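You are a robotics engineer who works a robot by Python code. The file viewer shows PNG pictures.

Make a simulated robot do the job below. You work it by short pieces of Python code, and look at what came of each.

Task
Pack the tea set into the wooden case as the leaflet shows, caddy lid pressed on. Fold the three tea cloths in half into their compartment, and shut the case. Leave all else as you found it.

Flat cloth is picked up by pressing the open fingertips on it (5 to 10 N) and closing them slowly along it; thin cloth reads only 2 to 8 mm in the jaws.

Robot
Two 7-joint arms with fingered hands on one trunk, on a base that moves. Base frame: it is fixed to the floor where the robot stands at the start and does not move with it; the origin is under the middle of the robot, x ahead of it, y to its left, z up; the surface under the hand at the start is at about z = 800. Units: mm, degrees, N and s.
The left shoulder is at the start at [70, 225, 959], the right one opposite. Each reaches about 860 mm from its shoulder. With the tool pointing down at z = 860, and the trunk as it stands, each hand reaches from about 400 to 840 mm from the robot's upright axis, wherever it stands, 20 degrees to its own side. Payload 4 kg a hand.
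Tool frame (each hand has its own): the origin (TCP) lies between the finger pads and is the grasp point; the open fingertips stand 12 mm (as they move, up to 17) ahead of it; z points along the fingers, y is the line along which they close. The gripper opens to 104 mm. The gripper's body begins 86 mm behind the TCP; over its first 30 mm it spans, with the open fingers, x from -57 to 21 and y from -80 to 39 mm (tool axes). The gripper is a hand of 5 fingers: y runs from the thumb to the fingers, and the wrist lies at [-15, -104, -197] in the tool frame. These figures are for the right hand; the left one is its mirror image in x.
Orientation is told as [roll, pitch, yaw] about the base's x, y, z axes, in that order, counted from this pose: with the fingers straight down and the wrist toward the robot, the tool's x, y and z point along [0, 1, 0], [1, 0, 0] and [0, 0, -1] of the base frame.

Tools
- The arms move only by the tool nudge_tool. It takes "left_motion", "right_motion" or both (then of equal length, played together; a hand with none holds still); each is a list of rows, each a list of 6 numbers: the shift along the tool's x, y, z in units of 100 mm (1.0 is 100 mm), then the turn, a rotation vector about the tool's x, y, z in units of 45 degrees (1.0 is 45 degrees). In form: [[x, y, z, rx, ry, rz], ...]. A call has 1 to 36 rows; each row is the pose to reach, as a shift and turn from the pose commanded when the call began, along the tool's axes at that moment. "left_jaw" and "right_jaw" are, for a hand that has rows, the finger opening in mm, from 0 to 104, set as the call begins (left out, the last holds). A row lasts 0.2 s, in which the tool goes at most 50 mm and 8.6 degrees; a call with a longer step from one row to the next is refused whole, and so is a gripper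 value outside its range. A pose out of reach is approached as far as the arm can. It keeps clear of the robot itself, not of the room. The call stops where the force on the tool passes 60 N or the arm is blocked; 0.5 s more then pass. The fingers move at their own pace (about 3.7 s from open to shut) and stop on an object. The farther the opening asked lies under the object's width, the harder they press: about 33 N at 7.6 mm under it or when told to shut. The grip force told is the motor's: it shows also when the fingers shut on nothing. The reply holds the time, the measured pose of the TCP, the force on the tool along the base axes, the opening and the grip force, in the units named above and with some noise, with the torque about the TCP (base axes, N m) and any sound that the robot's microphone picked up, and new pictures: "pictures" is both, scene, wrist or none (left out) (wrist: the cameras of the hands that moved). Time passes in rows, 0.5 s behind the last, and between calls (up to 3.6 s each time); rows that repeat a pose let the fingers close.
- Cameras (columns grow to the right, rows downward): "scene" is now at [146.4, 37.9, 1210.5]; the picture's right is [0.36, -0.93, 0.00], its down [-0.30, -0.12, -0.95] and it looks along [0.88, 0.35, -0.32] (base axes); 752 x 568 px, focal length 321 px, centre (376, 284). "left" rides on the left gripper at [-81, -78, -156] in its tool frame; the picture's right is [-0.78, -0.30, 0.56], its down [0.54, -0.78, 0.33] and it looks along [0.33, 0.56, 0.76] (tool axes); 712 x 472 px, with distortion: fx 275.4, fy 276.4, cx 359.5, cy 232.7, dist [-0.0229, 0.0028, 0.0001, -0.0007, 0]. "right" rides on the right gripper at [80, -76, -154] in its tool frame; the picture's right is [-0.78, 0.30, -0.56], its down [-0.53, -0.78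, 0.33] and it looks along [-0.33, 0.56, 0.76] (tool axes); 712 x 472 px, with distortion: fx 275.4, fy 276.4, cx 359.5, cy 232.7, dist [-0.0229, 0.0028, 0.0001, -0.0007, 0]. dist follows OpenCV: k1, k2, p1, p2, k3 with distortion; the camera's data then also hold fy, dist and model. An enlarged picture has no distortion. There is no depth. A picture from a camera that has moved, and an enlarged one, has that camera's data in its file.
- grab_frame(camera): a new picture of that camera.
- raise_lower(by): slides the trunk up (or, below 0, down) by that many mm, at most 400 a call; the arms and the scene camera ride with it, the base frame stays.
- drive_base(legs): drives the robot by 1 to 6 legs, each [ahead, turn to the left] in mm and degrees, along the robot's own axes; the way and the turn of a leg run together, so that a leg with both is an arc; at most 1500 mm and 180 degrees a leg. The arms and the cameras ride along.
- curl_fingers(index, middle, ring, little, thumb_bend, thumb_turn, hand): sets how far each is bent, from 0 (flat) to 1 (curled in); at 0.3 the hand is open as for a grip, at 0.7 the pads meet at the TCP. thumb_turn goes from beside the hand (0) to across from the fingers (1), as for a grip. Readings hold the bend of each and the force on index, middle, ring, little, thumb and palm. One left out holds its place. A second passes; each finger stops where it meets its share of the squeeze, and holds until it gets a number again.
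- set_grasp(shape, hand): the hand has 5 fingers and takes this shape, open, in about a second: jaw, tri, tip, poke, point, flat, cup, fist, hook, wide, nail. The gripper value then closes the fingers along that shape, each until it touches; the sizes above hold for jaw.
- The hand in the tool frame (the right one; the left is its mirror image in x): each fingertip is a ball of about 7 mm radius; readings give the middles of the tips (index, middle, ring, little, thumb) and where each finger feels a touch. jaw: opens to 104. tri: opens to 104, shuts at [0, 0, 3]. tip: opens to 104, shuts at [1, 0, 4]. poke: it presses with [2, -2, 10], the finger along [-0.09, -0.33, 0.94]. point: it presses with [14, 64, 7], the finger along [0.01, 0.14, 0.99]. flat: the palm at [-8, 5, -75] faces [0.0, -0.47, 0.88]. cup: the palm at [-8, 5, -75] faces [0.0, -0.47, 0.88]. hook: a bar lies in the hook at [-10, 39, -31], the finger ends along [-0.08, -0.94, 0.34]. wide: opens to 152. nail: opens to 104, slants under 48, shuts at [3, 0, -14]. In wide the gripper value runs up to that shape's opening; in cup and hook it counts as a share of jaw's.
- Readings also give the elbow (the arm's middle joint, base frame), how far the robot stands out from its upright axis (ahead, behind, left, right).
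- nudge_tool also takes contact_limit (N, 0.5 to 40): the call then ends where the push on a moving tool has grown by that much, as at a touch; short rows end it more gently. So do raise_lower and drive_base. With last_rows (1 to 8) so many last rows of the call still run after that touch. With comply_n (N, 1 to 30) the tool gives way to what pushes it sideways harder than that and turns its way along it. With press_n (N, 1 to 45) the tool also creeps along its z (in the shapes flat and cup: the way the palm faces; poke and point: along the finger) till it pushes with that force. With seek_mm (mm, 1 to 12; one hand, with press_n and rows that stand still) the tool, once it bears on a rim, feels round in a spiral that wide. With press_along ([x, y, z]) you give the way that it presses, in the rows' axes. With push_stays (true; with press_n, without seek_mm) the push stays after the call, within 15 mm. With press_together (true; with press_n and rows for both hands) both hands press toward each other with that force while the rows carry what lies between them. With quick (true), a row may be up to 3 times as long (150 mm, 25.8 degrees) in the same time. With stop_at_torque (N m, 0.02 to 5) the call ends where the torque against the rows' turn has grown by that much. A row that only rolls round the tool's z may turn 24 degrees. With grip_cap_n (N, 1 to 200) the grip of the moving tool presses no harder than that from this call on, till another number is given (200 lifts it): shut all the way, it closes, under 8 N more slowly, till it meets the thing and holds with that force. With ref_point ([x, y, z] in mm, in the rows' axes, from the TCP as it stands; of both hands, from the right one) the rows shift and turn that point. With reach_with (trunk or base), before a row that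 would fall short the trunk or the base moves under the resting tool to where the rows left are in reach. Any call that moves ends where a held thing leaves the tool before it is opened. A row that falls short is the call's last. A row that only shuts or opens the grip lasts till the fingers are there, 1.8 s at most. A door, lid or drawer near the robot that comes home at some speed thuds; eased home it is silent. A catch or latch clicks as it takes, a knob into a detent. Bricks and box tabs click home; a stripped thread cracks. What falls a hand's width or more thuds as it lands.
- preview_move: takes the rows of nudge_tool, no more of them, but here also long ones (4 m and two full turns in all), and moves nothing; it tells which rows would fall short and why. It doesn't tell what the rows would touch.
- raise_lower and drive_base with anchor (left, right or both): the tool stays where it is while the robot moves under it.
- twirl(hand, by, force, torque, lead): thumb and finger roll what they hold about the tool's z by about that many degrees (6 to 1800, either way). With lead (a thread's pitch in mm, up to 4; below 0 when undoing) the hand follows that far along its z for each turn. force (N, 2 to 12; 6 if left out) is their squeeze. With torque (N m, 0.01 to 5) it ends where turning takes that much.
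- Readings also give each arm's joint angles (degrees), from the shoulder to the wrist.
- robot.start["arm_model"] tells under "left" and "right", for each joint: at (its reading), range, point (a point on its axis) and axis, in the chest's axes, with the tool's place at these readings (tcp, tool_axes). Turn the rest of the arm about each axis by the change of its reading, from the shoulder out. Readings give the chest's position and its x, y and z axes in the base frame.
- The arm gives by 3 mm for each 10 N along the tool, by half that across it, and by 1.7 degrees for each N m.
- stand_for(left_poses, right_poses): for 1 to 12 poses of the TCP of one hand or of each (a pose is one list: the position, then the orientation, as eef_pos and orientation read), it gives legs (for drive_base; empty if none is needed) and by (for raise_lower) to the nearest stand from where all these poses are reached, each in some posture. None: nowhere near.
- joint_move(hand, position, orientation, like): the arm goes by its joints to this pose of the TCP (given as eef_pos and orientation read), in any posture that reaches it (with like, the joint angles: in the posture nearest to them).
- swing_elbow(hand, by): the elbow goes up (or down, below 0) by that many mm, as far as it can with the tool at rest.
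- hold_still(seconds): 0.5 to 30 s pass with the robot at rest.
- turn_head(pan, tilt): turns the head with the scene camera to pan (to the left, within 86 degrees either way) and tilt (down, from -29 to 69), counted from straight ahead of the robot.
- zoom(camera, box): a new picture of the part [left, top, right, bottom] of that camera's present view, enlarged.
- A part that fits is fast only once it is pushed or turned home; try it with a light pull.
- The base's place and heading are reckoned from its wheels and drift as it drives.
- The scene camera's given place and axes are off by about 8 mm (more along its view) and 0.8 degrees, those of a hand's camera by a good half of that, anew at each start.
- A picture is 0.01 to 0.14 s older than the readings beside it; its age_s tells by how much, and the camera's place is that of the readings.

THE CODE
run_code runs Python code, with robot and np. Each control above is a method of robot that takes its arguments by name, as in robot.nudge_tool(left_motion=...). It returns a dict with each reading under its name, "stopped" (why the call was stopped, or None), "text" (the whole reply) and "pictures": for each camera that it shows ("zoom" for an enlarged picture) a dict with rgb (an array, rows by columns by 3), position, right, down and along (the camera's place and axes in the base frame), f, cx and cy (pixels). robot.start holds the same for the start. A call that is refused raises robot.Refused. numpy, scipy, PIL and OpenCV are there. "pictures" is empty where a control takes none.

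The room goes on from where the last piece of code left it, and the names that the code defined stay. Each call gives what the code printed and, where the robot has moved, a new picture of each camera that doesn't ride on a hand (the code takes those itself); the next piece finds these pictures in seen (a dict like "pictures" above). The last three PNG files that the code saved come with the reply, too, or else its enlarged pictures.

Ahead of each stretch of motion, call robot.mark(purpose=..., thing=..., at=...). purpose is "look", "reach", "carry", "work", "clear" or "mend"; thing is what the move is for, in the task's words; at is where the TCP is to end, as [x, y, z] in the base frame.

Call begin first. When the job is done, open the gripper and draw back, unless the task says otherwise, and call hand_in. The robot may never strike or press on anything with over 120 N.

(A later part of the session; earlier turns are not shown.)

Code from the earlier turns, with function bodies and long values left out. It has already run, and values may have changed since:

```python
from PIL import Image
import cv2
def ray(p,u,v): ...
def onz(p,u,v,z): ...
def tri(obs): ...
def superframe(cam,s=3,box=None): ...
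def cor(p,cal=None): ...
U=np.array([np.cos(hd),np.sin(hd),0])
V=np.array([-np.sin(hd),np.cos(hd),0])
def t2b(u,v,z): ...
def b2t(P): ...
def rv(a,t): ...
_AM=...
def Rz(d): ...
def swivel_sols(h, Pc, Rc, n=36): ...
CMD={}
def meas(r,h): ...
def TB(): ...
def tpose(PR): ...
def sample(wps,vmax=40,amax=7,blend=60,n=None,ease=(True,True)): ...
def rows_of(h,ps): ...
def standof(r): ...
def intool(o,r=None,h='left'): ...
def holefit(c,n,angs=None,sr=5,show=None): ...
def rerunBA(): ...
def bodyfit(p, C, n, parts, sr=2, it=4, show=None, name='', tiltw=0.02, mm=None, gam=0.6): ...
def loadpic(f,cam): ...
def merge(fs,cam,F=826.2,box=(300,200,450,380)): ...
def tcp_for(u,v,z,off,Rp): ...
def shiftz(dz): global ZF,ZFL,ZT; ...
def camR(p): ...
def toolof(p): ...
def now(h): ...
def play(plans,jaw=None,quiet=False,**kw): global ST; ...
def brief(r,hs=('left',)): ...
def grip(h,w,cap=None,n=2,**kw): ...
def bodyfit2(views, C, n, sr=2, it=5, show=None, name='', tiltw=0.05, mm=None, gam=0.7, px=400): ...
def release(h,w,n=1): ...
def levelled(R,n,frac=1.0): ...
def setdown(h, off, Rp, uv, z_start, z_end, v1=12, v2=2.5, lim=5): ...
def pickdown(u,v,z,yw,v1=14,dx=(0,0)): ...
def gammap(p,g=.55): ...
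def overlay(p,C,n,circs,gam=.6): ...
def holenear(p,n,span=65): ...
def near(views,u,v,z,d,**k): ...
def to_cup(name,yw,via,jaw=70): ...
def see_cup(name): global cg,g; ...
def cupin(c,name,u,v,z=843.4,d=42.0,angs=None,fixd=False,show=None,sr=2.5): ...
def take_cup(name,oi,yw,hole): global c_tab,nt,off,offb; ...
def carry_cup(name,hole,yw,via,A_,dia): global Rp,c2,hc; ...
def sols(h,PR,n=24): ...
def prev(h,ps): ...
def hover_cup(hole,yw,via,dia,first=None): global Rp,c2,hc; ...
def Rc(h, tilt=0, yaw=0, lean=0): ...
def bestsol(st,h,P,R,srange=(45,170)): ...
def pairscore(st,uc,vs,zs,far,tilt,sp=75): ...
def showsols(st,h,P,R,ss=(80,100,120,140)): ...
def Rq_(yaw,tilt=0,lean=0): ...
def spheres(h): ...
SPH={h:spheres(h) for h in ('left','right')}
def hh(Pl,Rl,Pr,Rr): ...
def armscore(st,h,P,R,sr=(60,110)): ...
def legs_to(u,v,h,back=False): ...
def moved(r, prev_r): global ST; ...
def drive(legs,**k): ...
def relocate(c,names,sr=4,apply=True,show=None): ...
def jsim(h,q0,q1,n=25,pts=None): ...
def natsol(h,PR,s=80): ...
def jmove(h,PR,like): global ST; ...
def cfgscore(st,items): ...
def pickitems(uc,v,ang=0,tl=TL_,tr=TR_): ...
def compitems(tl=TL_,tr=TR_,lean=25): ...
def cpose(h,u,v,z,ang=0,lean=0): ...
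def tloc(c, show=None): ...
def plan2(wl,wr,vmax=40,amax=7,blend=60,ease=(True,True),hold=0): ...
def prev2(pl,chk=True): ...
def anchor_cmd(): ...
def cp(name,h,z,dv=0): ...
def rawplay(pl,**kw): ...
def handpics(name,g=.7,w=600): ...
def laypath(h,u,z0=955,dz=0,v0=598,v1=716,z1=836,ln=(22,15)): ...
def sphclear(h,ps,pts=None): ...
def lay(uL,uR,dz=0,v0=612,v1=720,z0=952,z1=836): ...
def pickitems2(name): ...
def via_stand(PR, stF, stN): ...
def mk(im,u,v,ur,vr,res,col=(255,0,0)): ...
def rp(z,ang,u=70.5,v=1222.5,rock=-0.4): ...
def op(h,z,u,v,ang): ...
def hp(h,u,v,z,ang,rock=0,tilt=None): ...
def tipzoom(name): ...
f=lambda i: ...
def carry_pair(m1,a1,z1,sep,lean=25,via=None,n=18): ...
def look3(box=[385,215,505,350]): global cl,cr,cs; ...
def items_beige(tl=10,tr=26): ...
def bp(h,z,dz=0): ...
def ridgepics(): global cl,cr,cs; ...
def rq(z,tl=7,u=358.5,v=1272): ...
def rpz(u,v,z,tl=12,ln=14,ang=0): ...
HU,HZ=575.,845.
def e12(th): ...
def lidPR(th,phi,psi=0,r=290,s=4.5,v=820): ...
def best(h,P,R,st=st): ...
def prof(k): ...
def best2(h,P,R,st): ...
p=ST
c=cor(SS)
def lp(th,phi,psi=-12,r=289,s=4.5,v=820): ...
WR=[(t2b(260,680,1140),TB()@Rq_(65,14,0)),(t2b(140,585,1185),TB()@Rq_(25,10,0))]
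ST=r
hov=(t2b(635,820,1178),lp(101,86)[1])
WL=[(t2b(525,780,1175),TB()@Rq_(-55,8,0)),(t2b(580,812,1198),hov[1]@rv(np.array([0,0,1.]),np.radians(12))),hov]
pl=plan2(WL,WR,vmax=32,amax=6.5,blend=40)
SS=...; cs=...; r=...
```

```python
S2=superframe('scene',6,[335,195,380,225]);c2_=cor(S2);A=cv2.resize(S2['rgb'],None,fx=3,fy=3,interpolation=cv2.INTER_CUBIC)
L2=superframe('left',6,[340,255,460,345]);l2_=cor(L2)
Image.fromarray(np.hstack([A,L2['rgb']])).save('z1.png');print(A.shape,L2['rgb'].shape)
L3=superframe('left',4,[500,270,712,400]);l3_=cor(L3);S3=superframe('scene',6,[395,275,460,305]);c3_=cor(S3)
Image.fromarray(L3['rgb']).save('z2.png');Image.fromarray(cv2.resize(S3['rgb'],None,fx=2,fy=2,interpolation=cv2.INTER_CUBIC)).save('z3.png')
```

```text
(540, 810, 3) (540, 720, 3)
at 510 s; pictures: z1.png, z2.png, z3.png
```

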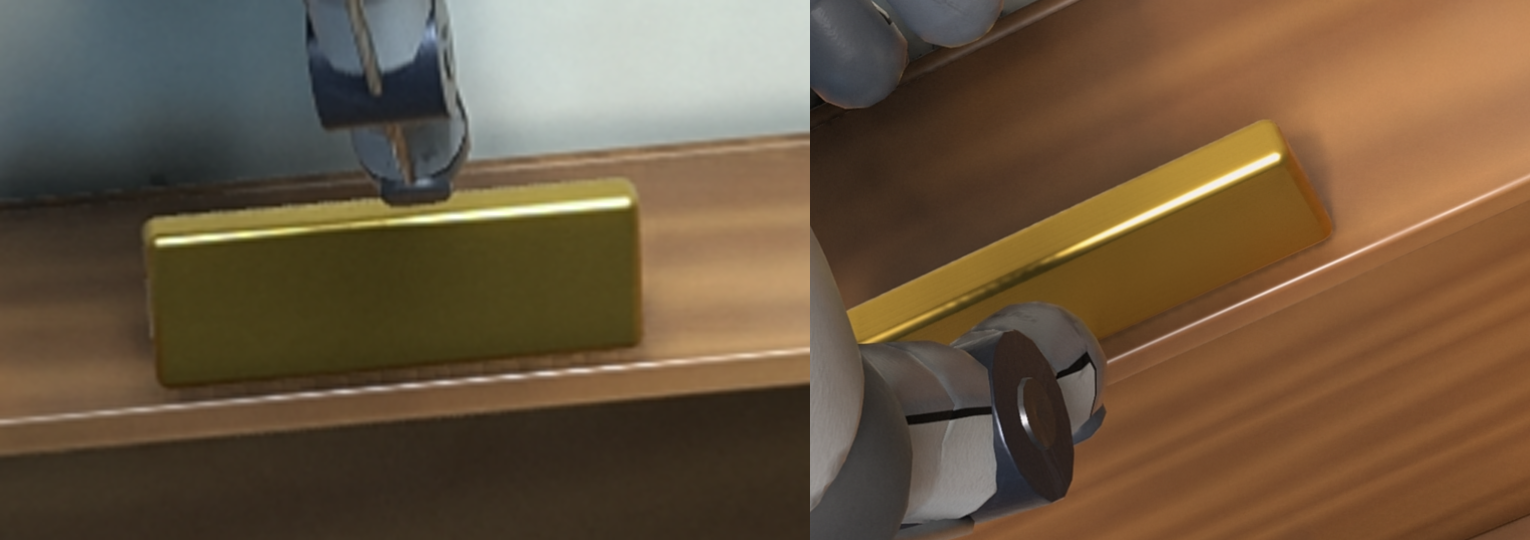

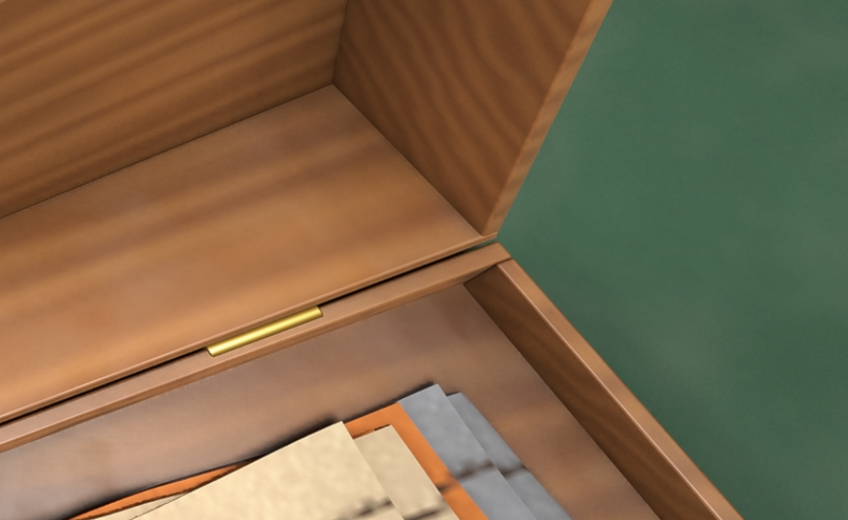

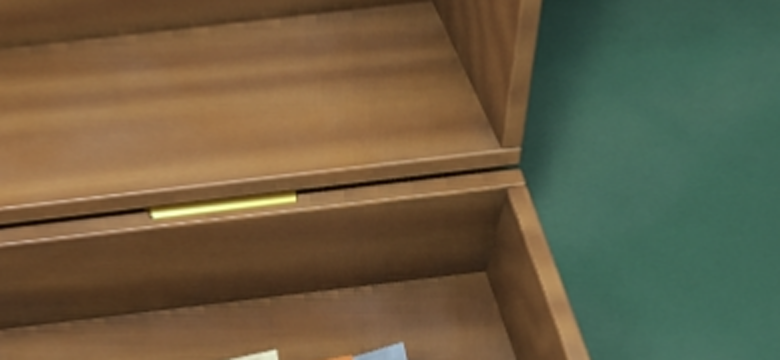

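```python
pts={}
for n,A_,B in (('tip inner',(638,201),(1286-810,153)),('tip outer',(633,176),(1270-810,116)),('root inner',(643,346),(1335-810,236))):
    X,e=tri([(c2_,(A_[0]+.5)/3-.5,(A_[1]+.5)/3-.5),(l2_,*B)]);pts[n]=b2t(X);print(n,b2t(X).round(1),e)
for n,A_,B in (('hinge l',(150,212),(210,351)),('hinge r',(296,197),(321,311)),('case back corner',(520,169),(497,242))):
    X,e=tri([(c3_,(A_[0]+.5)/2-.5,(A_[1]+.5)/2-.5),(l3_,*B)]);pts[n]=b2t(X);print(n,b2t(X).round(1),e)
o,d=ray(c2_,148/3,237/3);print('left end',b2t(o+d*((pts['tip inner'][0]-b2t(o)[0])/(d@U))).round(1))
print('front corners',b2t(onz(cs,987,947,845)).round(1),b2t(onz(cs,44,1083,845)).round(1))
for n in ('tip inner','tip outer','root inner'):
    q=pts[n]-[HU,0,HZ];e1,e2=e12(101);print(n,'r',round(q@e1,1),'s',round(q@e2,1))
# lid rim: far right corner of the lid
o,d=ray(cs,896,146);print('rim corner',[b2t(o+d*((v-b2t(o)[1])/(d@V))).round(1) for v in (572,)])
o,d=ray(cs,856,87);print('top corner',[b2t(o+d*((v-b2t(o)[1])/(d@V))).round(1) for v in (572,)])
```

```text
tip inner [ 636.3  786.2 1141.7] [0.1, 0.1]
tip outer [ 642.1  786.1 1141.8] [0.1, 0.1]
root inner [ 631.5  786.1 1120.2] [0.0, 0.0]
hinge l [578.3 676.5 844.3] [0.4, 0.4]
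hinge r [578.3 637.1 843.9] [0.4, 0.4]
case back corner [579.8 575.7 843.3] [0.0, 0.0]
left end [ 636.3  855.2 1142.2]
front corners [300.  574.9 845. ] [ 297.  1062.9  845. ]
tip inner r 303.0 s 3.5
tip outer r 304.1 s 9.3
root inner r 280.9 s 2.9
rim corner [array([ 638. ,  572. , 1109.7])]
top corner [array([ 709.3,  572. , 1098.6])]
at 510 s; pictures: none, as the robot has not moved
```

```python
HU,HZ=578.,844.
def lq(th,phi,r=296,s=5.8,psi=-5): return lp(th,phi,psi,r,s,820)
g0=lq(100.5,88)
print(tpose(g0))
ps=sample([CMD['left'],g0],10,3,10)
print(robot.preview_move(left_motion=rows_of('left',[g0]+[lq(th,phi) for th,phi in ((85,79),(70,69),(52,58),(35,49),(15,42),(0,38))]))['text'].split('\n')[0])
if prev('left',ps):
    robot.mark(purpose='reach',thing='case lid',at=[float(x) for x in g0[0]])
    r=play({'left':ps},jaw=22,contact_limit=8)
    print(r.get('left_touch'))
    if not r['stopped']:
        r=rawplay({'left':[g0]*2},jaw=0,grip_cap_n=9)
        print(r.get('left_touch'),r['left_fingertips'])
    L2=superframe('left',5,[320,215,470,345]);Image.fromarray(gammap(L2,.8)['rgb']).save('z1.png')
```

```text
[ 637.6  820.  1134.    -5.    -2.     0. ]
every row is in reach
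['every row is in reach']
L tcp [ 637.2  820.8 1135.1   -5.2   -2.2    0.1] F(uvz) [ 0.4  0.1 -1.1] w 21.1 g 0.1 ff [0.0, 0.0, 0.0, 0.1, 0.1, 0.0] elb [ 346. 1104. 1361.] q [ 73.  47. -79.  70.  45. -62.  70.]
t 512.7 stopped:   chest z 1429.0
None
L tcp [ 637.5  820.6 1134.7   -5.3   -2.2    0. ] F(uvz) [ 2.  -0.9 -1.7] w 4.0 g 9.9 ff [4.6, 1.9, 2.7, 0.0, 7.9, 0.0] elb [ 346. 1104. 1361.] q [ 73.  47. -79.  70.  45. -62.  70.]
t 514.4 stopped:   chest z 1429.0
[[-5.7, 3.3, 2.9], [11.2, 1.6, 2.7], [27.9, 2.3, 0.0], None, [-0.3, -5.9, 3.7]] [[-6.1, 7.3, 4.2], [11.3, 8.1, 4.0], [27.7, 7.3, 1.2], [43.1, 4.3, -12.1], [0.6, -11.4, 3.0]]
at 514 s; pictures: scene, z1.png
```

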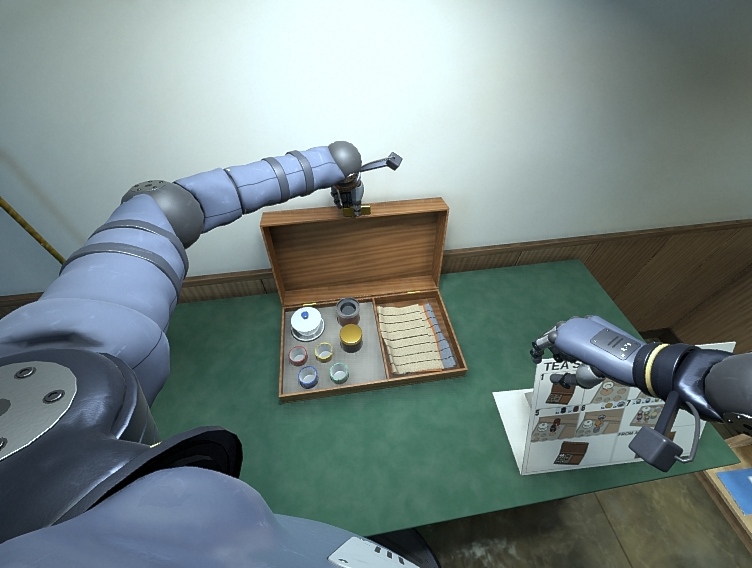

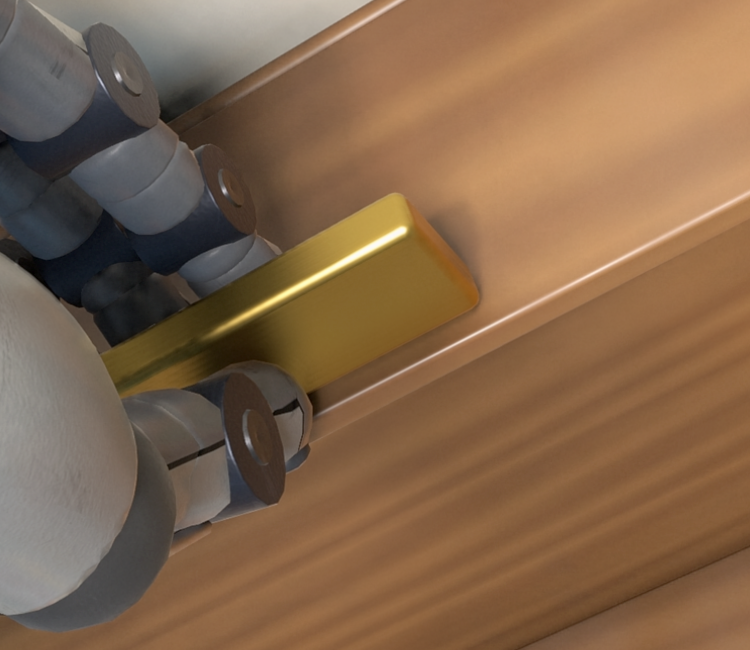

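```python
def phi_of(th): return float(np.interp(th,[0,15,35,52,70,85,100.5],[38,42,49,58,69,79,88]))
robot.mark(purpose='work',thing='case lid',at=[float(x) for x in lq(0,38)[0]])
ths=[100.2,99.5,98.6,97.6,96.6,95.6,94.6]
r=rawplay({'left':[lq(t,phi_of(t)) for t in ths]},contact_limit=10)
print(r.get('left_touch'))
ff=r['left_finger forces'];print('net on fingers',sum(ff[:4])-ff[4])
if not r['stopped'] and abs(sum(ff[:4])-ff[4])<6 and np.linalg.norm(r['left_force'])<8:
    w=np.array([.5,.8]+[1]*12+[.75,.5,.25]);ths=94.6-np.cumsum(w)/w.sum()*(94.6-52)
    r=rawplay({'left':[lq(t,phi_of(t)) for t in ths]})
    ff=r['left_finger forces'];print('net on fingers',sum(ff[:4])-ff[4],r.get('left_touch'),r['left_fingertips'])
L2=superframe('left',5,[320,215,470,345]);Image.fromarray(gammap(L2,.8)['rgb']).save('z1.png')
```

```text
L tcp [ 607.2  820.4 1139.3   -5.    -5.3    0. ] F(uvz) [ 2.6 -1.5 -0.7] w 4.0 g 9.0 ff [4.6, 1.8, 2.9, 0.0, 7.8, 0.0] elb [ 341. 1126. 1360.] q [ 71.  51. -80.  81.  39. -66.  78.]
t 516.2 stopped:   chest z 1429.0
[[-5.4, 2.2, 2.9], [10.9, 2.1, 3.7], [27.4, 2.5, 0.8], None, [0.6, -5.9, 3.0]]
net on fingers 1.4999999999999991
L tcp [ 399.8  819.  1081.2   -4.8  -32.     0. ] F(uvz) [ 3.3 -0.8  1.1] w 3.3 g 8.7 ff [5.2, 1.2, 1.7, 0.0, 8.7, 0.1] elb [ 312. 1128. 1282.] q [  52.   47.  -95.  119.  -13. -102.  116.]
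t 520.1 stopped:   chest z 1429.2
net on fingers -0.5999999999999996 [[-5.7, 2.3, 5.0], [10.1, 2.3, 4.9], [28.6, 1.3, 0.1], None, [0.4, -6.6, 2.0]] [[-6.1, 7.3, 4.2], [10.3, 8.0, 3.5], [27.3, 7.5, -0.4], [43.1, 4.3, -12.1], [-1.0, -12.3, 3.1]]
at 520 s; pictures: scene, z1.png
```

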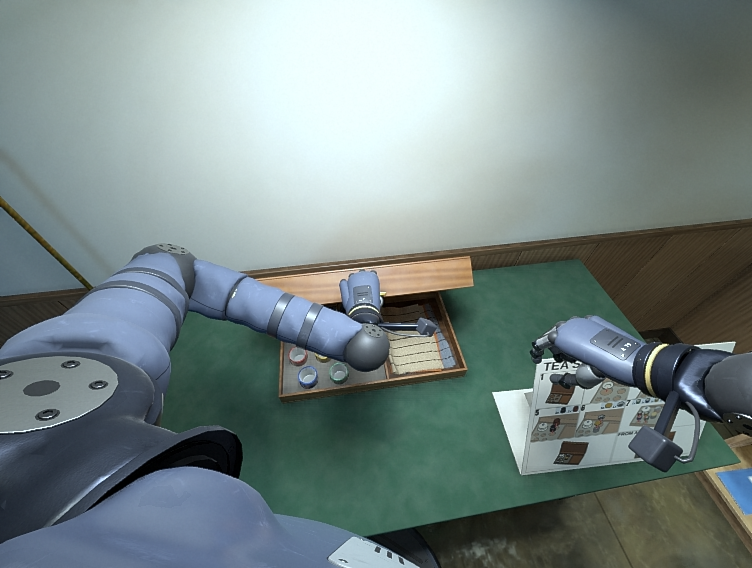

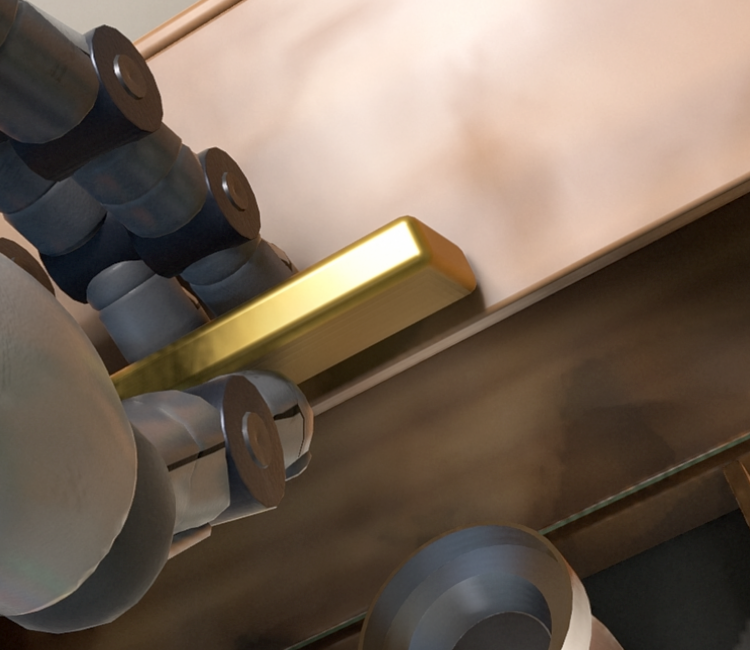

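```python
print(_AM['left']['rg'])
st=standof(ST)
def allsol(P,R):
    Rb=Rz(st[2]);C=np.array([st[0],st[1],st[3]]);o=[x for x in swivel_sols('left',Rb.T@(b2t(P)-C),Rb.T@TB().T@R,n=24) if x['q'][1]<92 and x['q'][2]<20 and 45<=x['s']<=165 and x['q'][5]<0]
    return [(int(x['s']),int(x['mg'])) for x in o]
for th,phi in ((52,58),(40,48),(28,38),(28,42),(15,38),(0,38),(0,44)):
    P,R=lq(th,phi);sp=b2t(P)+SPH['left'][:,:3]@(TB().T@R).T
    print(th,phi,allsol(P,R),'low',round((sp[:,2]-SPH['left'][:,3]).min()))
print(robot.preview_move(left_motion=rows_of('left',[lq(th,phi) for th,phi in ((46,53),(40,48),(34,43),(28,39),(15,39),(0,39))]))['text'])
print(ST['text'])
```

```text
[[ -66.  170.]
 [ -23.  147.]
 [-147.  147.]
 [   2.  144.]
 [-164.  164.]
 [-115.  115.]
 [-172.  172.]]
52 58 [(60, 9), (75, 10), (90, 12), (105, 15), (120, 21), (135, 25), (150, 25), (165, 25)] low 1081
40 48 [(105, 5), (120, 13), (135, 23), (150, 32), (165, 32)] low 1032
28 38 [(120, 5), (135, 15), (150, 26), (165, 37)] low 975
28 42 [(120, 7), (135, 16), (150, 27), (165, 38)] low 978
15 38 [(120, 3), (135, 12), (150, 21), (165, 31)] low 913
0 38 [(75, 1), (90, 1), (105, 4), (120, 9), (135, 15), (150, 22), (165, 29)] low 836
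0 44 [(75, 3), (90, 3), (105, 6), (120, 11), (135, 18), (150, 25), (165, 33)] low 841
every row is in reach
left fingertips at the last pose, as now bent (base frame): [[744.0, 372.0, 854.0], [751.0, 387.0, 854.0], [754.0, 405.0, 856.0], [750.0, 423.0, 859.0], [734.0, 382.0, 840.0]]
time_s: 520.1
left_eef_pos: [850.1, 340.4, 1081.2]
left_orientation: [-4.8, -32.0, -20.0]
left_force: [2.8, -1.9, 1.1]
left_wrist_torque: [0.22, 0.31, -0.06]
left_gripper_width: 3.3
left_grasp_force: 8.7
left_shape: jaw
left_bend: [0.7, 0.69, 0.7, 0.71, 0.67, 1.0]
left_finger forces: [5.2, 1.2, 1.7, 0.0, 8.7, 0.1]
left_fingertips: [[-6.1, 7.3, 4.2], [10.3, 8.0, 3.5], [27.3, 7.5, -0.4], [43.1, 4.3, -12.1], [-1.0, -12.3, 3.1]]
left_touch: [[-5.7, 2.3, 5.0], [10.1, 2.3, 4.9], [28.6, 1.3, 0.1], -, [0.4, -6.6, 2.0]]
left_joint angles: [52.5, 47.3, -95.0, 118.6, -13.4, -102.3, 115.6]
left_elbow: [874.0, 661.0, 1282.0]
right_eef_pos: [524.8, 209.3, 1184.9]
right_orientation: [-4.4, -9.2, 5.3]
right_force: [-2.7, 0.1, 1.8]
right_wrist_torque: [-0.11, -0.11, -0.13]
right_gripper_width: 19.1
right_grasp_force: 0.0
right_shape: tip
right_bend: [0.61, 0.93, 0.95, 0.96, 0.62, 1.0]
right_finger forces: [0.0, 0.0, 0.0, 0.0, 0.0, 0.0]
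right_fingertips: [[0.0, 18.0, 5.0], [-9.4, -4.0, -47.1], [-24.8, -6.8, -55.2], [-37.1, -8.0, -62.4], [-0.2, -18.5, 1.8]]
right_joint angles: [70.8, 57.7, -82.1, 129.5, 61.9, -45.4, 14.7]
right_elbow: [86.0, 136.0, 1368.0]
left joints allow a turn about the tool's z of: [110.0, -20.0]
trunk travel left (down, up): [-924.0, 16.0]
robot x, y, heading: [350.4, 620.6, -56.0]
stands out: [530.0, 270.0, 520.0, 560.0]
chest position: [353.7, 621.1, 1429.2]
chest axes: [[0.5588, -0.8293, -0.0004], [0.8293, 0.5588, 0.0], [0.0002, -0.0004, 1.0]]
head pan, tilt: [28.1, 50.0]
at 520 s; pictures: scene
```

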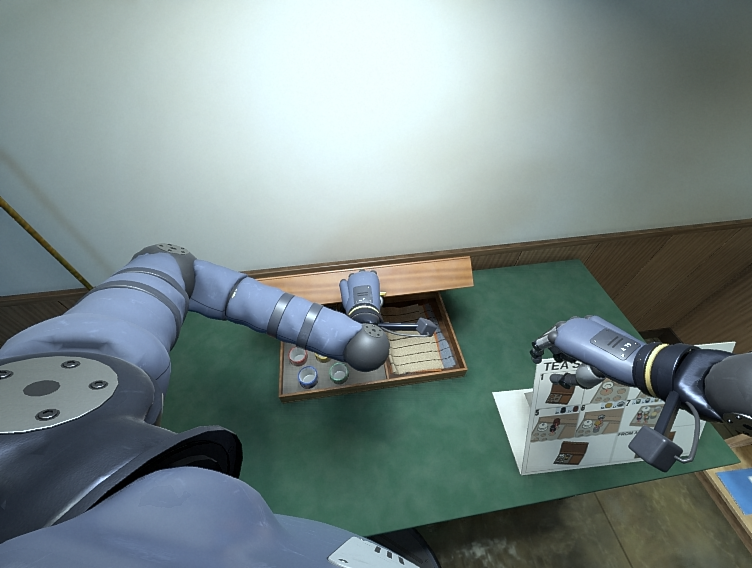

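```python
w=np.array([.5,.8,1,1,1,.8,.5]);s=np.cumsum(w)/w.sum()
ps=[lq(52-12*t,58-19*t,r=296+0.5*t) for t in s]
if prev('left',ps):
    r=rawplay({'left':ps})
    ff=r['left_finger forces'];print('net on fingers',sum(ff[:4])-ff[4],r.get('left_touch'),r['left_fingertips'],r['left_bend'])
L2=superframe('left',5,[320,215,470,345]);Image.fromarray(gammap(L2,.8)['rgb']).save('z1.png')
```

```text
['every row is in reach']
L tcp [ 354.6  818.8 1039.6   -4.9  -51.2    0. ] F(uvz) [ 2.  -2.3  0.6] w 3.3 g 8.9 ff [4.5, 0.8, 2.0, 0.0, 8.6, 0.1] elb [ 271. 1099. 1212.] q [  39.   36. -100.  106.  -42. -114.  118.]
t 521.8 stopped:   chest z 1429.3
net on fingers -1.2999999999999998 [[-5.7, 2.0, 4.1], [10.0, 2.1, 4.6], [28.5, 2.1, -0.5], None, [0.0, -6.5, 2.9]] [[-6.1, 7.3, 4.2], [10.3, 8.0, 3.5], [27.3, 7.5, -0.4], [43.1, 4.3, -12.1], [-1.0, -12.3, 3.1]] [0.7, 0.69, 0.7, 0.71, 0.67, 1.0]
at 522 s; pictures: scene, z1.png
```

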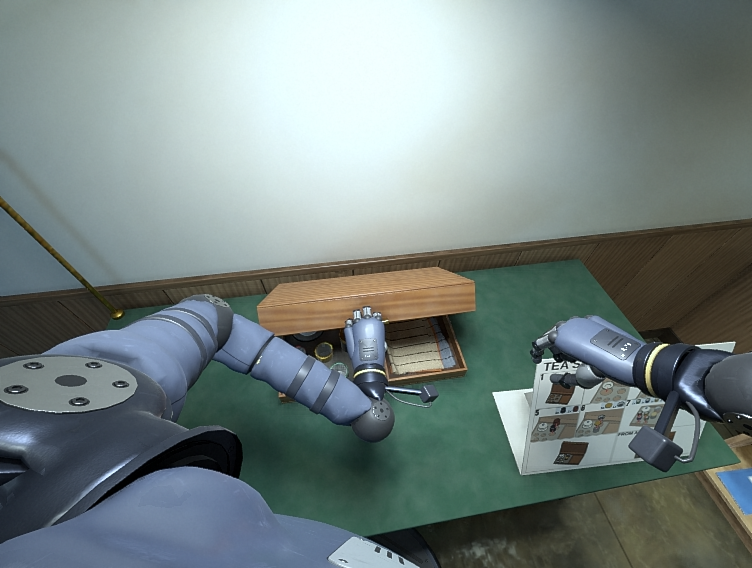

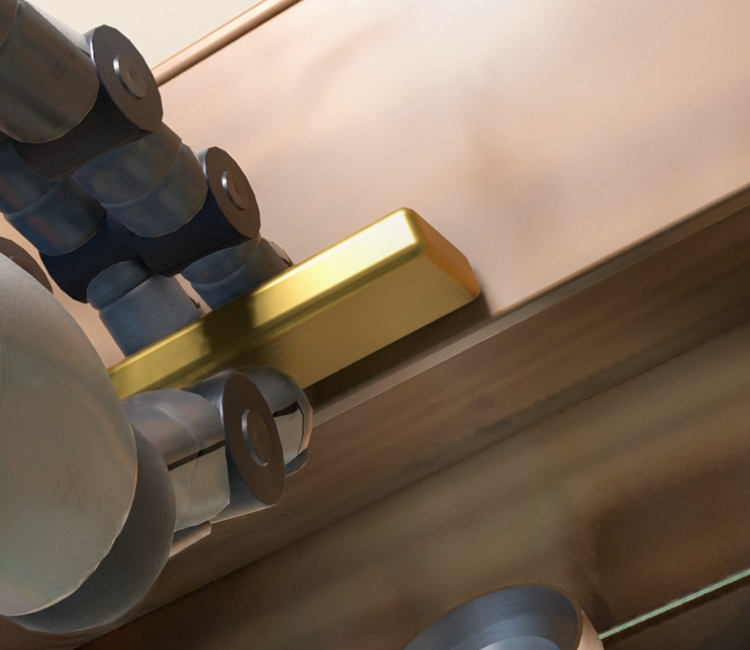

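```python
from PIL import Image
p=robot.grab_frame(camera='scene'); Image.fromarray(p['pictures']['scene']['rgb']).save('s.png')
p=robot.grab_frame(camera='left'); Image.fromarray(p['pictures']['left']['rgb']).save('l.png')
print(p['text'])
```

```text
taken
at 522 s; pictures: s.png, l.png
```

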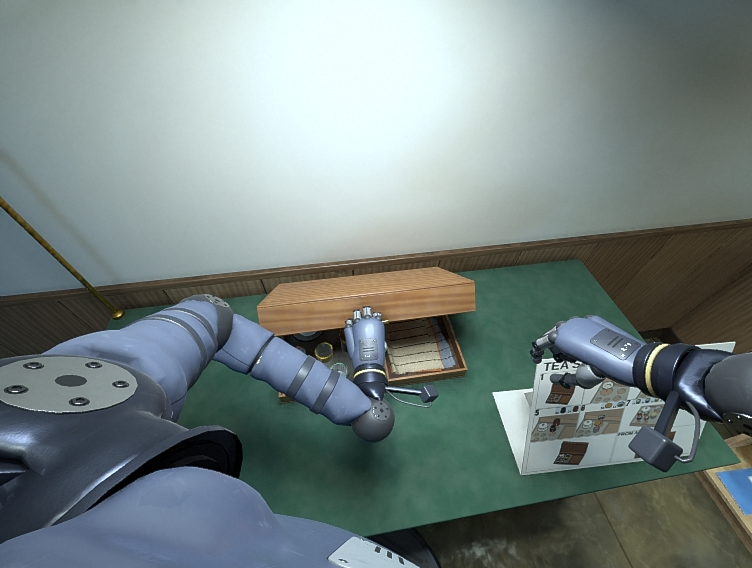

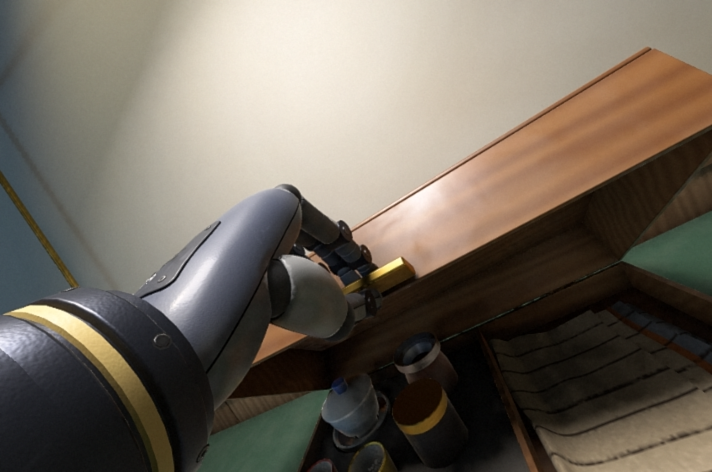

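```python
print(ST['text'])
print(SPH['left'])
print(tpose(CMD['left']))
```

```text
time_s: 521.8
left_eef_pos: [807.6, 355.7, 1039.6]
left_orientation: [-4.9, -51.2, -20.0]
left_force: [1.1, -2.9, 0.6]
left_wrist_torque: [0.53, 0.48, 0.02]
left_gripper_width: 3.3
left_grasp_force: 8.9
left_shape: jaw
left_bend: [0.7, 0.69, 0.7, 0.71, 0.67, 1.0]
left_finger forces: [4.5, 0.8, 2.0, 0.0, 8.6, 0.1]
left_fingertips: [[-6.1, 7.3, 4.2], [10.3, 8.0, 3.5], [27.3, 7.5, -0.4], [43.1, 4.3, -12.1], [-1.0, -12.3, 3.1]]
left_touch: [[-5.7, 2.0, 4.1], [10.0, 2.1, 4.6], [28.5, 2.1, -0.5], -, [0.0, -6.5, 2.9]]
left_joint angles: [39.2, 36.4, -100.4, 105.8, -41.9, -114.2, 118.2]
left_elbow: [825.1, 647.0, 1212.0]
right_eef_pos: [525.0, 209.1, 1184.9]
right_orientation: [-4.4, -9.2, 5.3]
right_force: [-2.6, -0.4, 1.0]
right_wrist_torque: [0.0, -0.23, -0.06]
right_gripper_width: 19.1
right_grasp_force: 0.1
right_shape: tip
right_bend: [0.61, 0.93, 0.95, 0.96, 0.62, 1.0]
right_finger forces: [0.1, 0.1, 0.1, 0.0, 0.0, 0.1]
right_fingertips: [[0.0, 18.0, 5.0], [-9.4, -4.0, -47.1], [-24.8, -6.8, -55.2], [-37.1, -8.0, -62.4], [-0.2, -18.5, 1.8]]
right_joint angles: [70.8, 57.7, -82.1, 129.5, 61.9, -45.4, 14.7]
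right_elbow: [86.0, 136.0, 1369.0]
left joints allow a turn about the tool's z of: [310.0, -120.0]
trunk travel left (down, up): [-924.0, 16.0]
robot x, y, heading: [350.4, 620.5, -56.0]
stands out: [500.0, 270.0, 470.0, 560.0]
chest position: [353.9, 620.9, 1429.3]
chest axes: [[0.5587, -0.8293, -0.0007], [0.8293, 0.5587, 0.0], [0.0004, -0.0006, 1.0]]
head pan, tilt: [28.1, 50.0]
[[  15.   -45.  -120.    43. ]
 [  15.   -64.7 -145.7   43. ]
 [  15.   -84.3 -171.3   43. ]
 [  15.  -104.  -197.    43. ]
 [ -81.   -78.  -156.    24. ]
 [ -55.   -80.  -165.    14. ]
 [  -2.    12.   -85.    24. ]
 [  -2.   -20.  -105.    26. ]
 [  17.    12.   -85.    24. ]
 [  17.   -20.  -105.    26. ]
 [  36.    12.   -85.    24. ]
 [  36.   -20.  -105.    26. ]
 [ -10.    28.   -45.    12. ]
 [ -10.    16.   -15.    10. ]
 [  10.    28.   -45.    12. ]
 [  10.    16.   -15.    10. ]
 [  30.    10.   -60.    16. ]
 [  42.     8.   -65.    16. ]
 [   0.   -35.   -70.    22. ]
 [   0.   -25.   -30.    12. ]]
[ 354.6  820.  1039.    -5.   -51.     0. ]
at 522 s; pictures: none, as the robot has not moved
```

```python
robot.mark(purpose='work',thing='case lid',at=list(map(float,t2b(291,820,846))))
r=robot.curl_fingers(index=0,middle=0,ring=0,little=0,thumb_bend=0.67,hand='left');ST=r
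brief(r,('left',));print(r['left_fingertips'],r['left_touch'],r['left_bend'])
p=robot.grab_frame(camera='left'); Image.fromarray(p['pictures']['left']['rgb']).save('l.png')
```

```text
L tcp [ 353.1  819.5 1040.7   -5.   -51.2    0.1] F(uvz) [-2.2 -0.5  0.8] w 21.1 g 1.2 ff [0.0, 1.6, 0.0, 0.0, 0.9, 0.1] elb [ 271. 1099. 1212.] q [  39.   36. -100.  106.  -42. -114.  118.]
t 523.1 stopped:   chest z 1429.3
[[-5.7, 26.0, 6.8], [10.6, 23.3, 8.2], [27.6, 25.5, 4.8], [46.5, 19.8, -9.3], [-0.4, -10.3, 2.4]] [None, [14.3, 23.1, 17.3], None, None, [-1.6, -3.6, 2.7]] [0.53, 0.55, 0.55, 0.6, 0.67, 1.0]
at 523 s; pictures: scene, l.png
```

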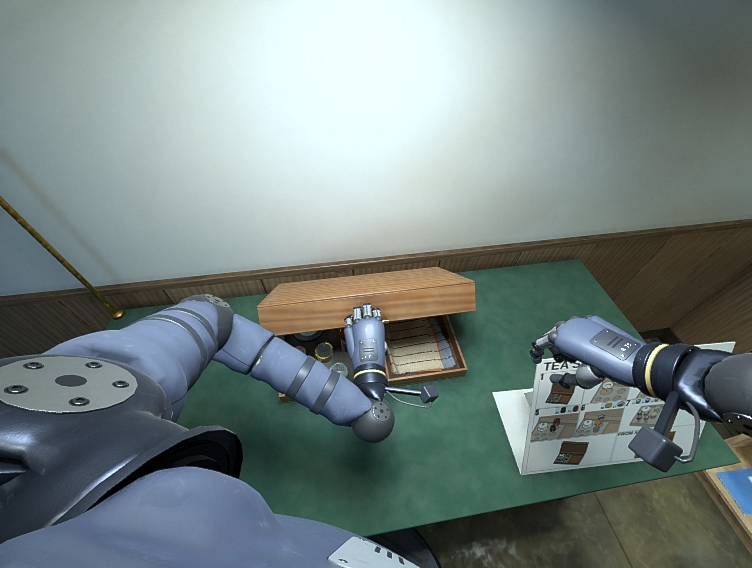

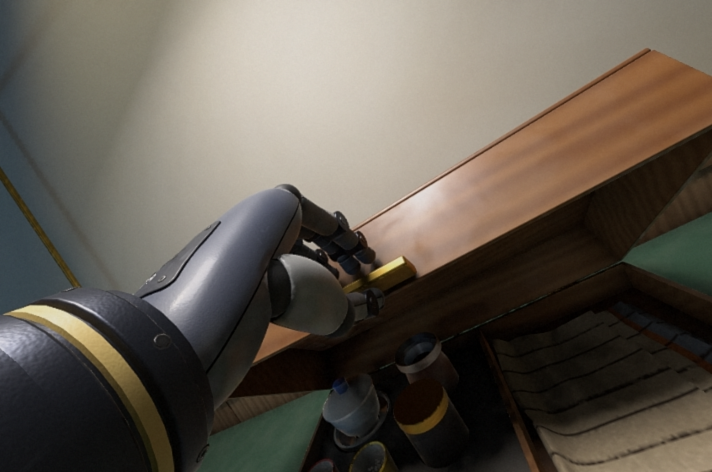

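```python
p=robot.grab_frame(camera='left'); Image.fromarray(p['pictures']['left']['rgb']).save('l.png')
print(p['text'], list(p.keys()))
r=robot.hold_still(seconds=0.5);ST=r
brief(r,('left',));print(r['left_fingertips'],r['left_touch'],r['left_bend'])
```

```text
taken ['stopped', 'text', 'taken', 'pictures']
L tcp [ 352.7  819.2 1041.2   -5.   -51.2    0.2] F(uvz) [-2.4 -0.4  1. ] w 31.4 g 1.0 ff [0.0, 2.3, 0.0, 0.1, 0.4, 0.0] elb [ 271. 1099. 1212.] q [  39.   36. -100.  106.  -42. -114.  118.]
t 523.6 stopped:   chest z 1429.3
[[-7.0, 34.1, 7.1], [8.7, 29.7, 9.8], [27.7, 33.8, 4.3], [46.1, 29.3, -8.6], [-0.2, -12.3, 2.2]] [None, [11.4, 30.6, 17.9], None, None, [0.3, -3.7, 2.2]] [0.47, 0.5, 0.47, 0.52, 0.65, 1.0]
at 524 s; pictures: scene, l.png
```

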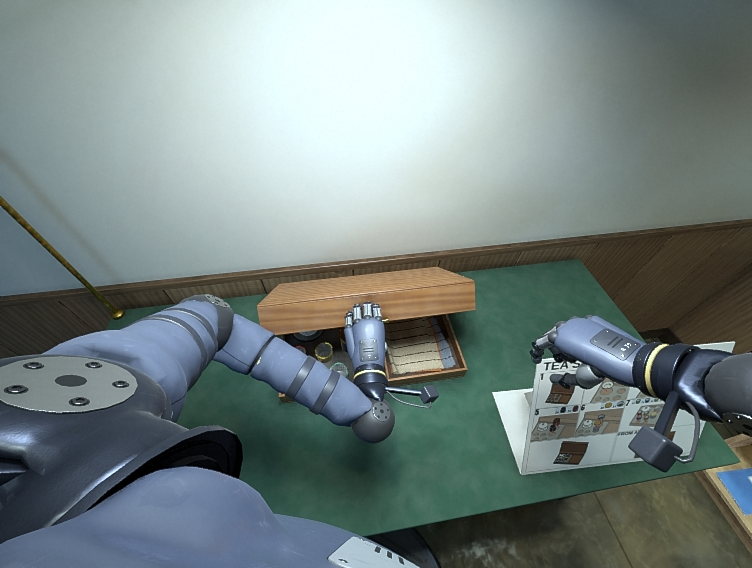

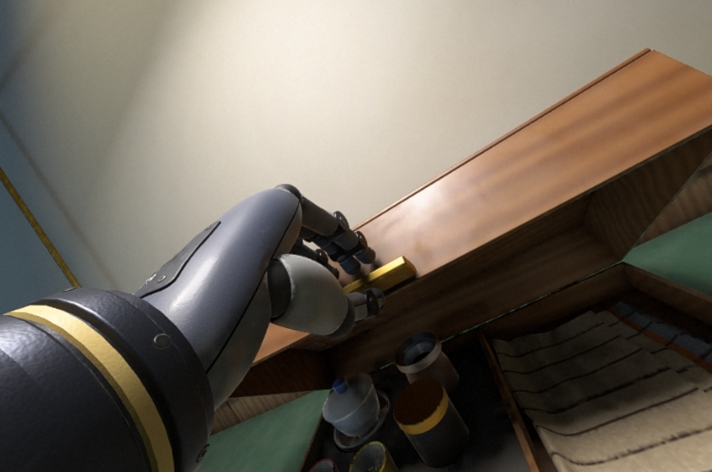

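```python
TH=np.array([-0.4,-11.5,2.4])
def lt(th,phi,r=295,s=-4.2,psi=-5,v=820):
    e1,e2=e12(th);R=Rq_(0,90-phi)@rv(np.array([0,1.,0]),np.radians(psi))
    P=np.array([HU,v,HZ])+r*e1+s*e2-R@TH
    return t2b(*P),TB()@R
def thumb_rs(r):
    P,R=meas(r,'left');T=b2t(P+R@np.array(r['left_fingertips'][4]));d=T-np.array([HU,0,HZ])
    return T.round(1),round(float(np.hypot(d[0],d[2])),1),round(float(np.degrees(np.arctan2(d[2],-d[0]))),2)
print(thumb_rs(ST))
print(tpose(lt(40,39,296.5)),tpose(CMD['left']),tpose(meas(ST,'left')))
for psi in (-5,-12,-18):
    ps=[lt(th,np.interp(th,[0,33,40],[35,35,39]),r=np.interp(th,[0,30,40],[293,295,296.5]),psi=np.interp(th,[0,25,40],[psi,psi,-5])) for th in np.linspace(39,0,27)]
    print(psi);prev('left',ps)
print(robot.preview_move(left_motion=rows_of('left',ps))['text'])
print([ (k,v) for k,v in robot.start['arm_model']['left'].items()] if isinstance(robot.start['arm_model']['left'],dict) else robot.start['arm_model']['left'])
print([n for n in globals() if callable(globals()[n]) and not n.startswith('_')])
```

```text
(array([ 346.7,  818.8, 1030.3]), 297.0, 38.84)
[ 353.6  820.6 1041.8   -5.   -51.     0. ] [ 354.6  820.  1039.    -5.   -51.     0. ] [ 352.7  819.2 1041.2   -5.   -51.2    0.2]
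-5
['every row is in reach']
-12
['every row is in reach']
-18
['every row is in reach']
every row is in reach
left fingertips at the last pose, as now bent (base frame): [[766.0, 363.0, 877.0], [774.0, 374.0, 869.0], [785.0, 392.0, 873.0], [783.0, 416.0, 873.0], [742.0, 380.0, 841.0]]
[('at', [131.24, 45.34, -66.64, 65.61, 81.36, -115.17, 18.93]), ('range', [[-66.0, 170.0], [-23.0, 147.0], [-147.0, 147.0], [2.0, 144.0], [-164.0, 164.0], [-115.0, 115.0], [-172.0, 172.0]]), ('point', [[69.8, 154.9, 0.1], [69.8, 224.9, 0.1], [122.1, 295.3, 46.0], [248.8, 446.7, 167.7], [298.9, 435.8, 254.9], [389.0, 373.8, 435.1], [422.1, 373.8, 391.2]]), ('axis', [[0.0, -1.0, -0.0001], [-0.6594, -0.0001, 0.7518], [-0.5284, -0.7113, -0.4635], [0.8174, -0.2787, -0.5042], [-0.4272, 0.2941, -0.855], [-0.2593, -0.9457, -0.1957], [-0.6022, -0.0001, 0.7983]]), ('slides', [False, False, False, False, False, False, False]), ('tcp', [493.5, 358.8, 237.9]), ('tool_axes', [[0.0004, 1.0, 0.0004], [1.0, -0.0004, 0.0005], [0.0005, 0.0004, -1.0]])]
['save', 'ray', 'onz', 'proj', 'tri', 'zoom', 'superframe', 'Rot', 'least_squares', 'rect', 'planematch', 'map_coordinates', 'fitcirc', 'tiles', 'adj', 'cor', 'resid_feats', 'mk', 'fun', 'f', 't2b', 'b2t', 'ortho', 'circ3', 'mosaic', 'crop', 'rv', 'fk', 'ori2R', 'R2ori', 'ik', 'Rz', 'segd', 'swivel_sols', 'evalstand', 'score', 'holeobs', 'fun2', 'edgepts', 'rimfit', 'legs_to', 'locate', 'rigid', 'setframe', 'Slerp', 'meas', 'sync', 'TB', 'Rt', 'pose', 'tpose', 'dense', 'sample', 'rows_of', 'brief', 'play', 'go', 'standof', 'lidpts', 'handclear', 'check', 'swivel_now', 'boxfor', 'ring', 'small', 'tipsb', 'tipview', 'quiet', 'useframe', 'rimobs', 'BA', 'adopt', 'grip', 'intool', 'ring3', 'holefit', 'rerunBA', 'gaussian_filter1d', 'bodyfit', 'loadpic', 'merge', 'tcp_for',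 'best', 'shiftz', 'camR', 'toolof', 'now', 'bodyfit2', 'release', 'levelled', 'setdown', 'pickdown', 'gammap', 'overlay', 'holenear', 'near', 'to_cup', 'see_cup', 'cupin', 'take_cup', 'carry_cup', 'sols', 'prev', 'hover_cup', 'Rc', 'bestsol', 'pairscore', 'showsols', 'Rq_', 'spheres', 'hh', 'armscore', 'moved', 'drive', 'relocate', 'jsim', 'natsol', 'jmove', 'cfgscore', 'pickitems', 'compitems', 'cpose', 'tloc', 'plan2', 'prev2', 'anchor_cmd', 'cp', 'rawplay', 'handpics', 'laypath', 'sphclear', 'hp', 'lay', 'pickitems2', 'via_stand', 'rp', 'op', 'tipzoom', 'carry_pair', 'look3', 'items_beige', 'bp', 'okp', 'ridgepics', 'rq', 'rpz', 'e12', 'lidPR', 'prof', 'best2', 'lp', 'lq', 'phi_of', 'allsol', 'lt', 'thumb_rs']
at 524 s; pictures: scene
```

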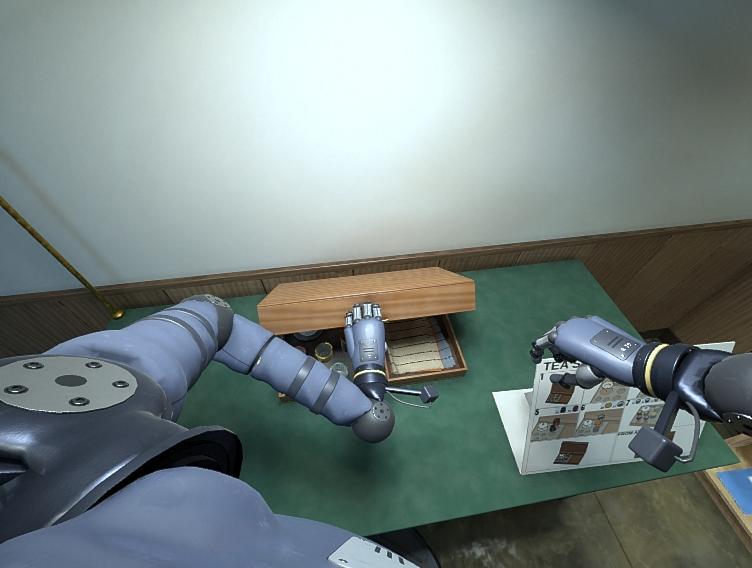

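```python
w=np.linspace(0,1,14)[1:];w=w*w*(3-2*w)*0.5+0.5*w
ps=[lt(40-4*a,39-3.5*a,r=np.interp(a,[0,.1,1],[295.5,295.8,295.5]),s=np.interp(a,[0,1],[-5.5,-5.0]),psi=-5-4*a) for a in w]
print(tpose(ps[0]),tpose(ps[-1]))
if prev('left',ps):
    r=rawplay({'left':ps})
    print(r['left_fingertips'],r['left_touch'],r['left_bend'],thumb_rs(r))
    p=robot.grab_frame(camera='left'); Image.fromarray(p['pictures']['left']['rgb']).save('l.png')
```

```text
[ 352.8  820.6 1039.5   -5.2  -51.2    0. ] [ 340.8  820.8 1024.3   -9.   -54.5    0. ]
['every row is in reach']
L tcp [ 341.4  820.2 1024.9   -9.   -54.6    0.4] F(uvz) [-1.4 -1.4  0.1] w 61.4 g 0.6 ff [0.0, 0.0, 0.0, 0.0, 1.9, 0.0] elb [ 205. 1142. 1166.] q [  19.   36.  -80.  102.  -62. -102.  114.]
t 527.4 stopped:   chest z 1429.1
[[-8.4, 62.8, 1.4], [7.4, 100.5, -15.3], [33.6, 95.8, -22.8], [43.0, 39.9, -12.2], [-3.8, -13.8, 3.9]] [None, None, None, None, [-3.9, -7.1, 3.7]] [0.27, 0.04, 0.02, 0.46, 0.39, 0.98] (array([ 336.1,  815.8, 1011.8]), 294.4, 34.74)
at 528 s; pictures: scene, l.png
```

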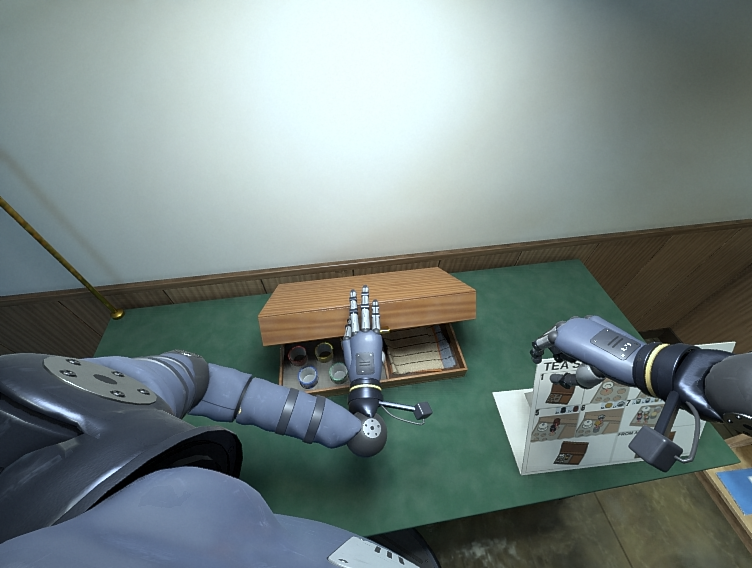

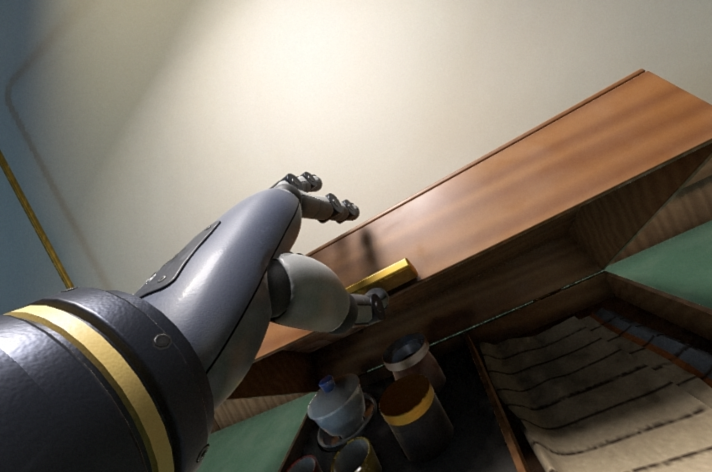

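```python
r=robot.curl_fingers(index=0,middle=0,ring=0,little=0,thumb_bend=0.67,hand='left');ST=r
brief(r,('left',));print(r['left_fingertips'],r['left_touch'],r['left_bend'],thumb_rs(r))
p=robot.grab_frame(camera='left'); Image.fromarray(p['pictures']['left']['rgb']).save('l.png')
```

```text
L tcp [ 340.9  820.  1025.4   -9.   -54.7    0.5] F(uvz) [-2.  -1.6  0.8] w 71.9 g 0.0 ff [0.1, 0.0, 0.0, 0.1, 1.4, 0.0] elb [ 205. 1142. 1166.] q [  19.   36.  -80.  102.  -62. -102.  113.]
t 528.8 stopped:   chest z 1429.1
[[-9.2, 65.3, -0.1], [11.0, 105.6, -19.1], [32.6, 97.7, -24.4], [43.9, 47.5, -15.1], [-0.2, -22.0, 3.9]] [None, None, None, None, [-0.4, -14.1, 4.5]] [0.25, 0.0, 0.0, 0.4, 0.33, 1.0] (array([ 331.3,  819.1, 1005.2]), 294.7, 33.17)
at 529 s; pictures: scene, l.png
```

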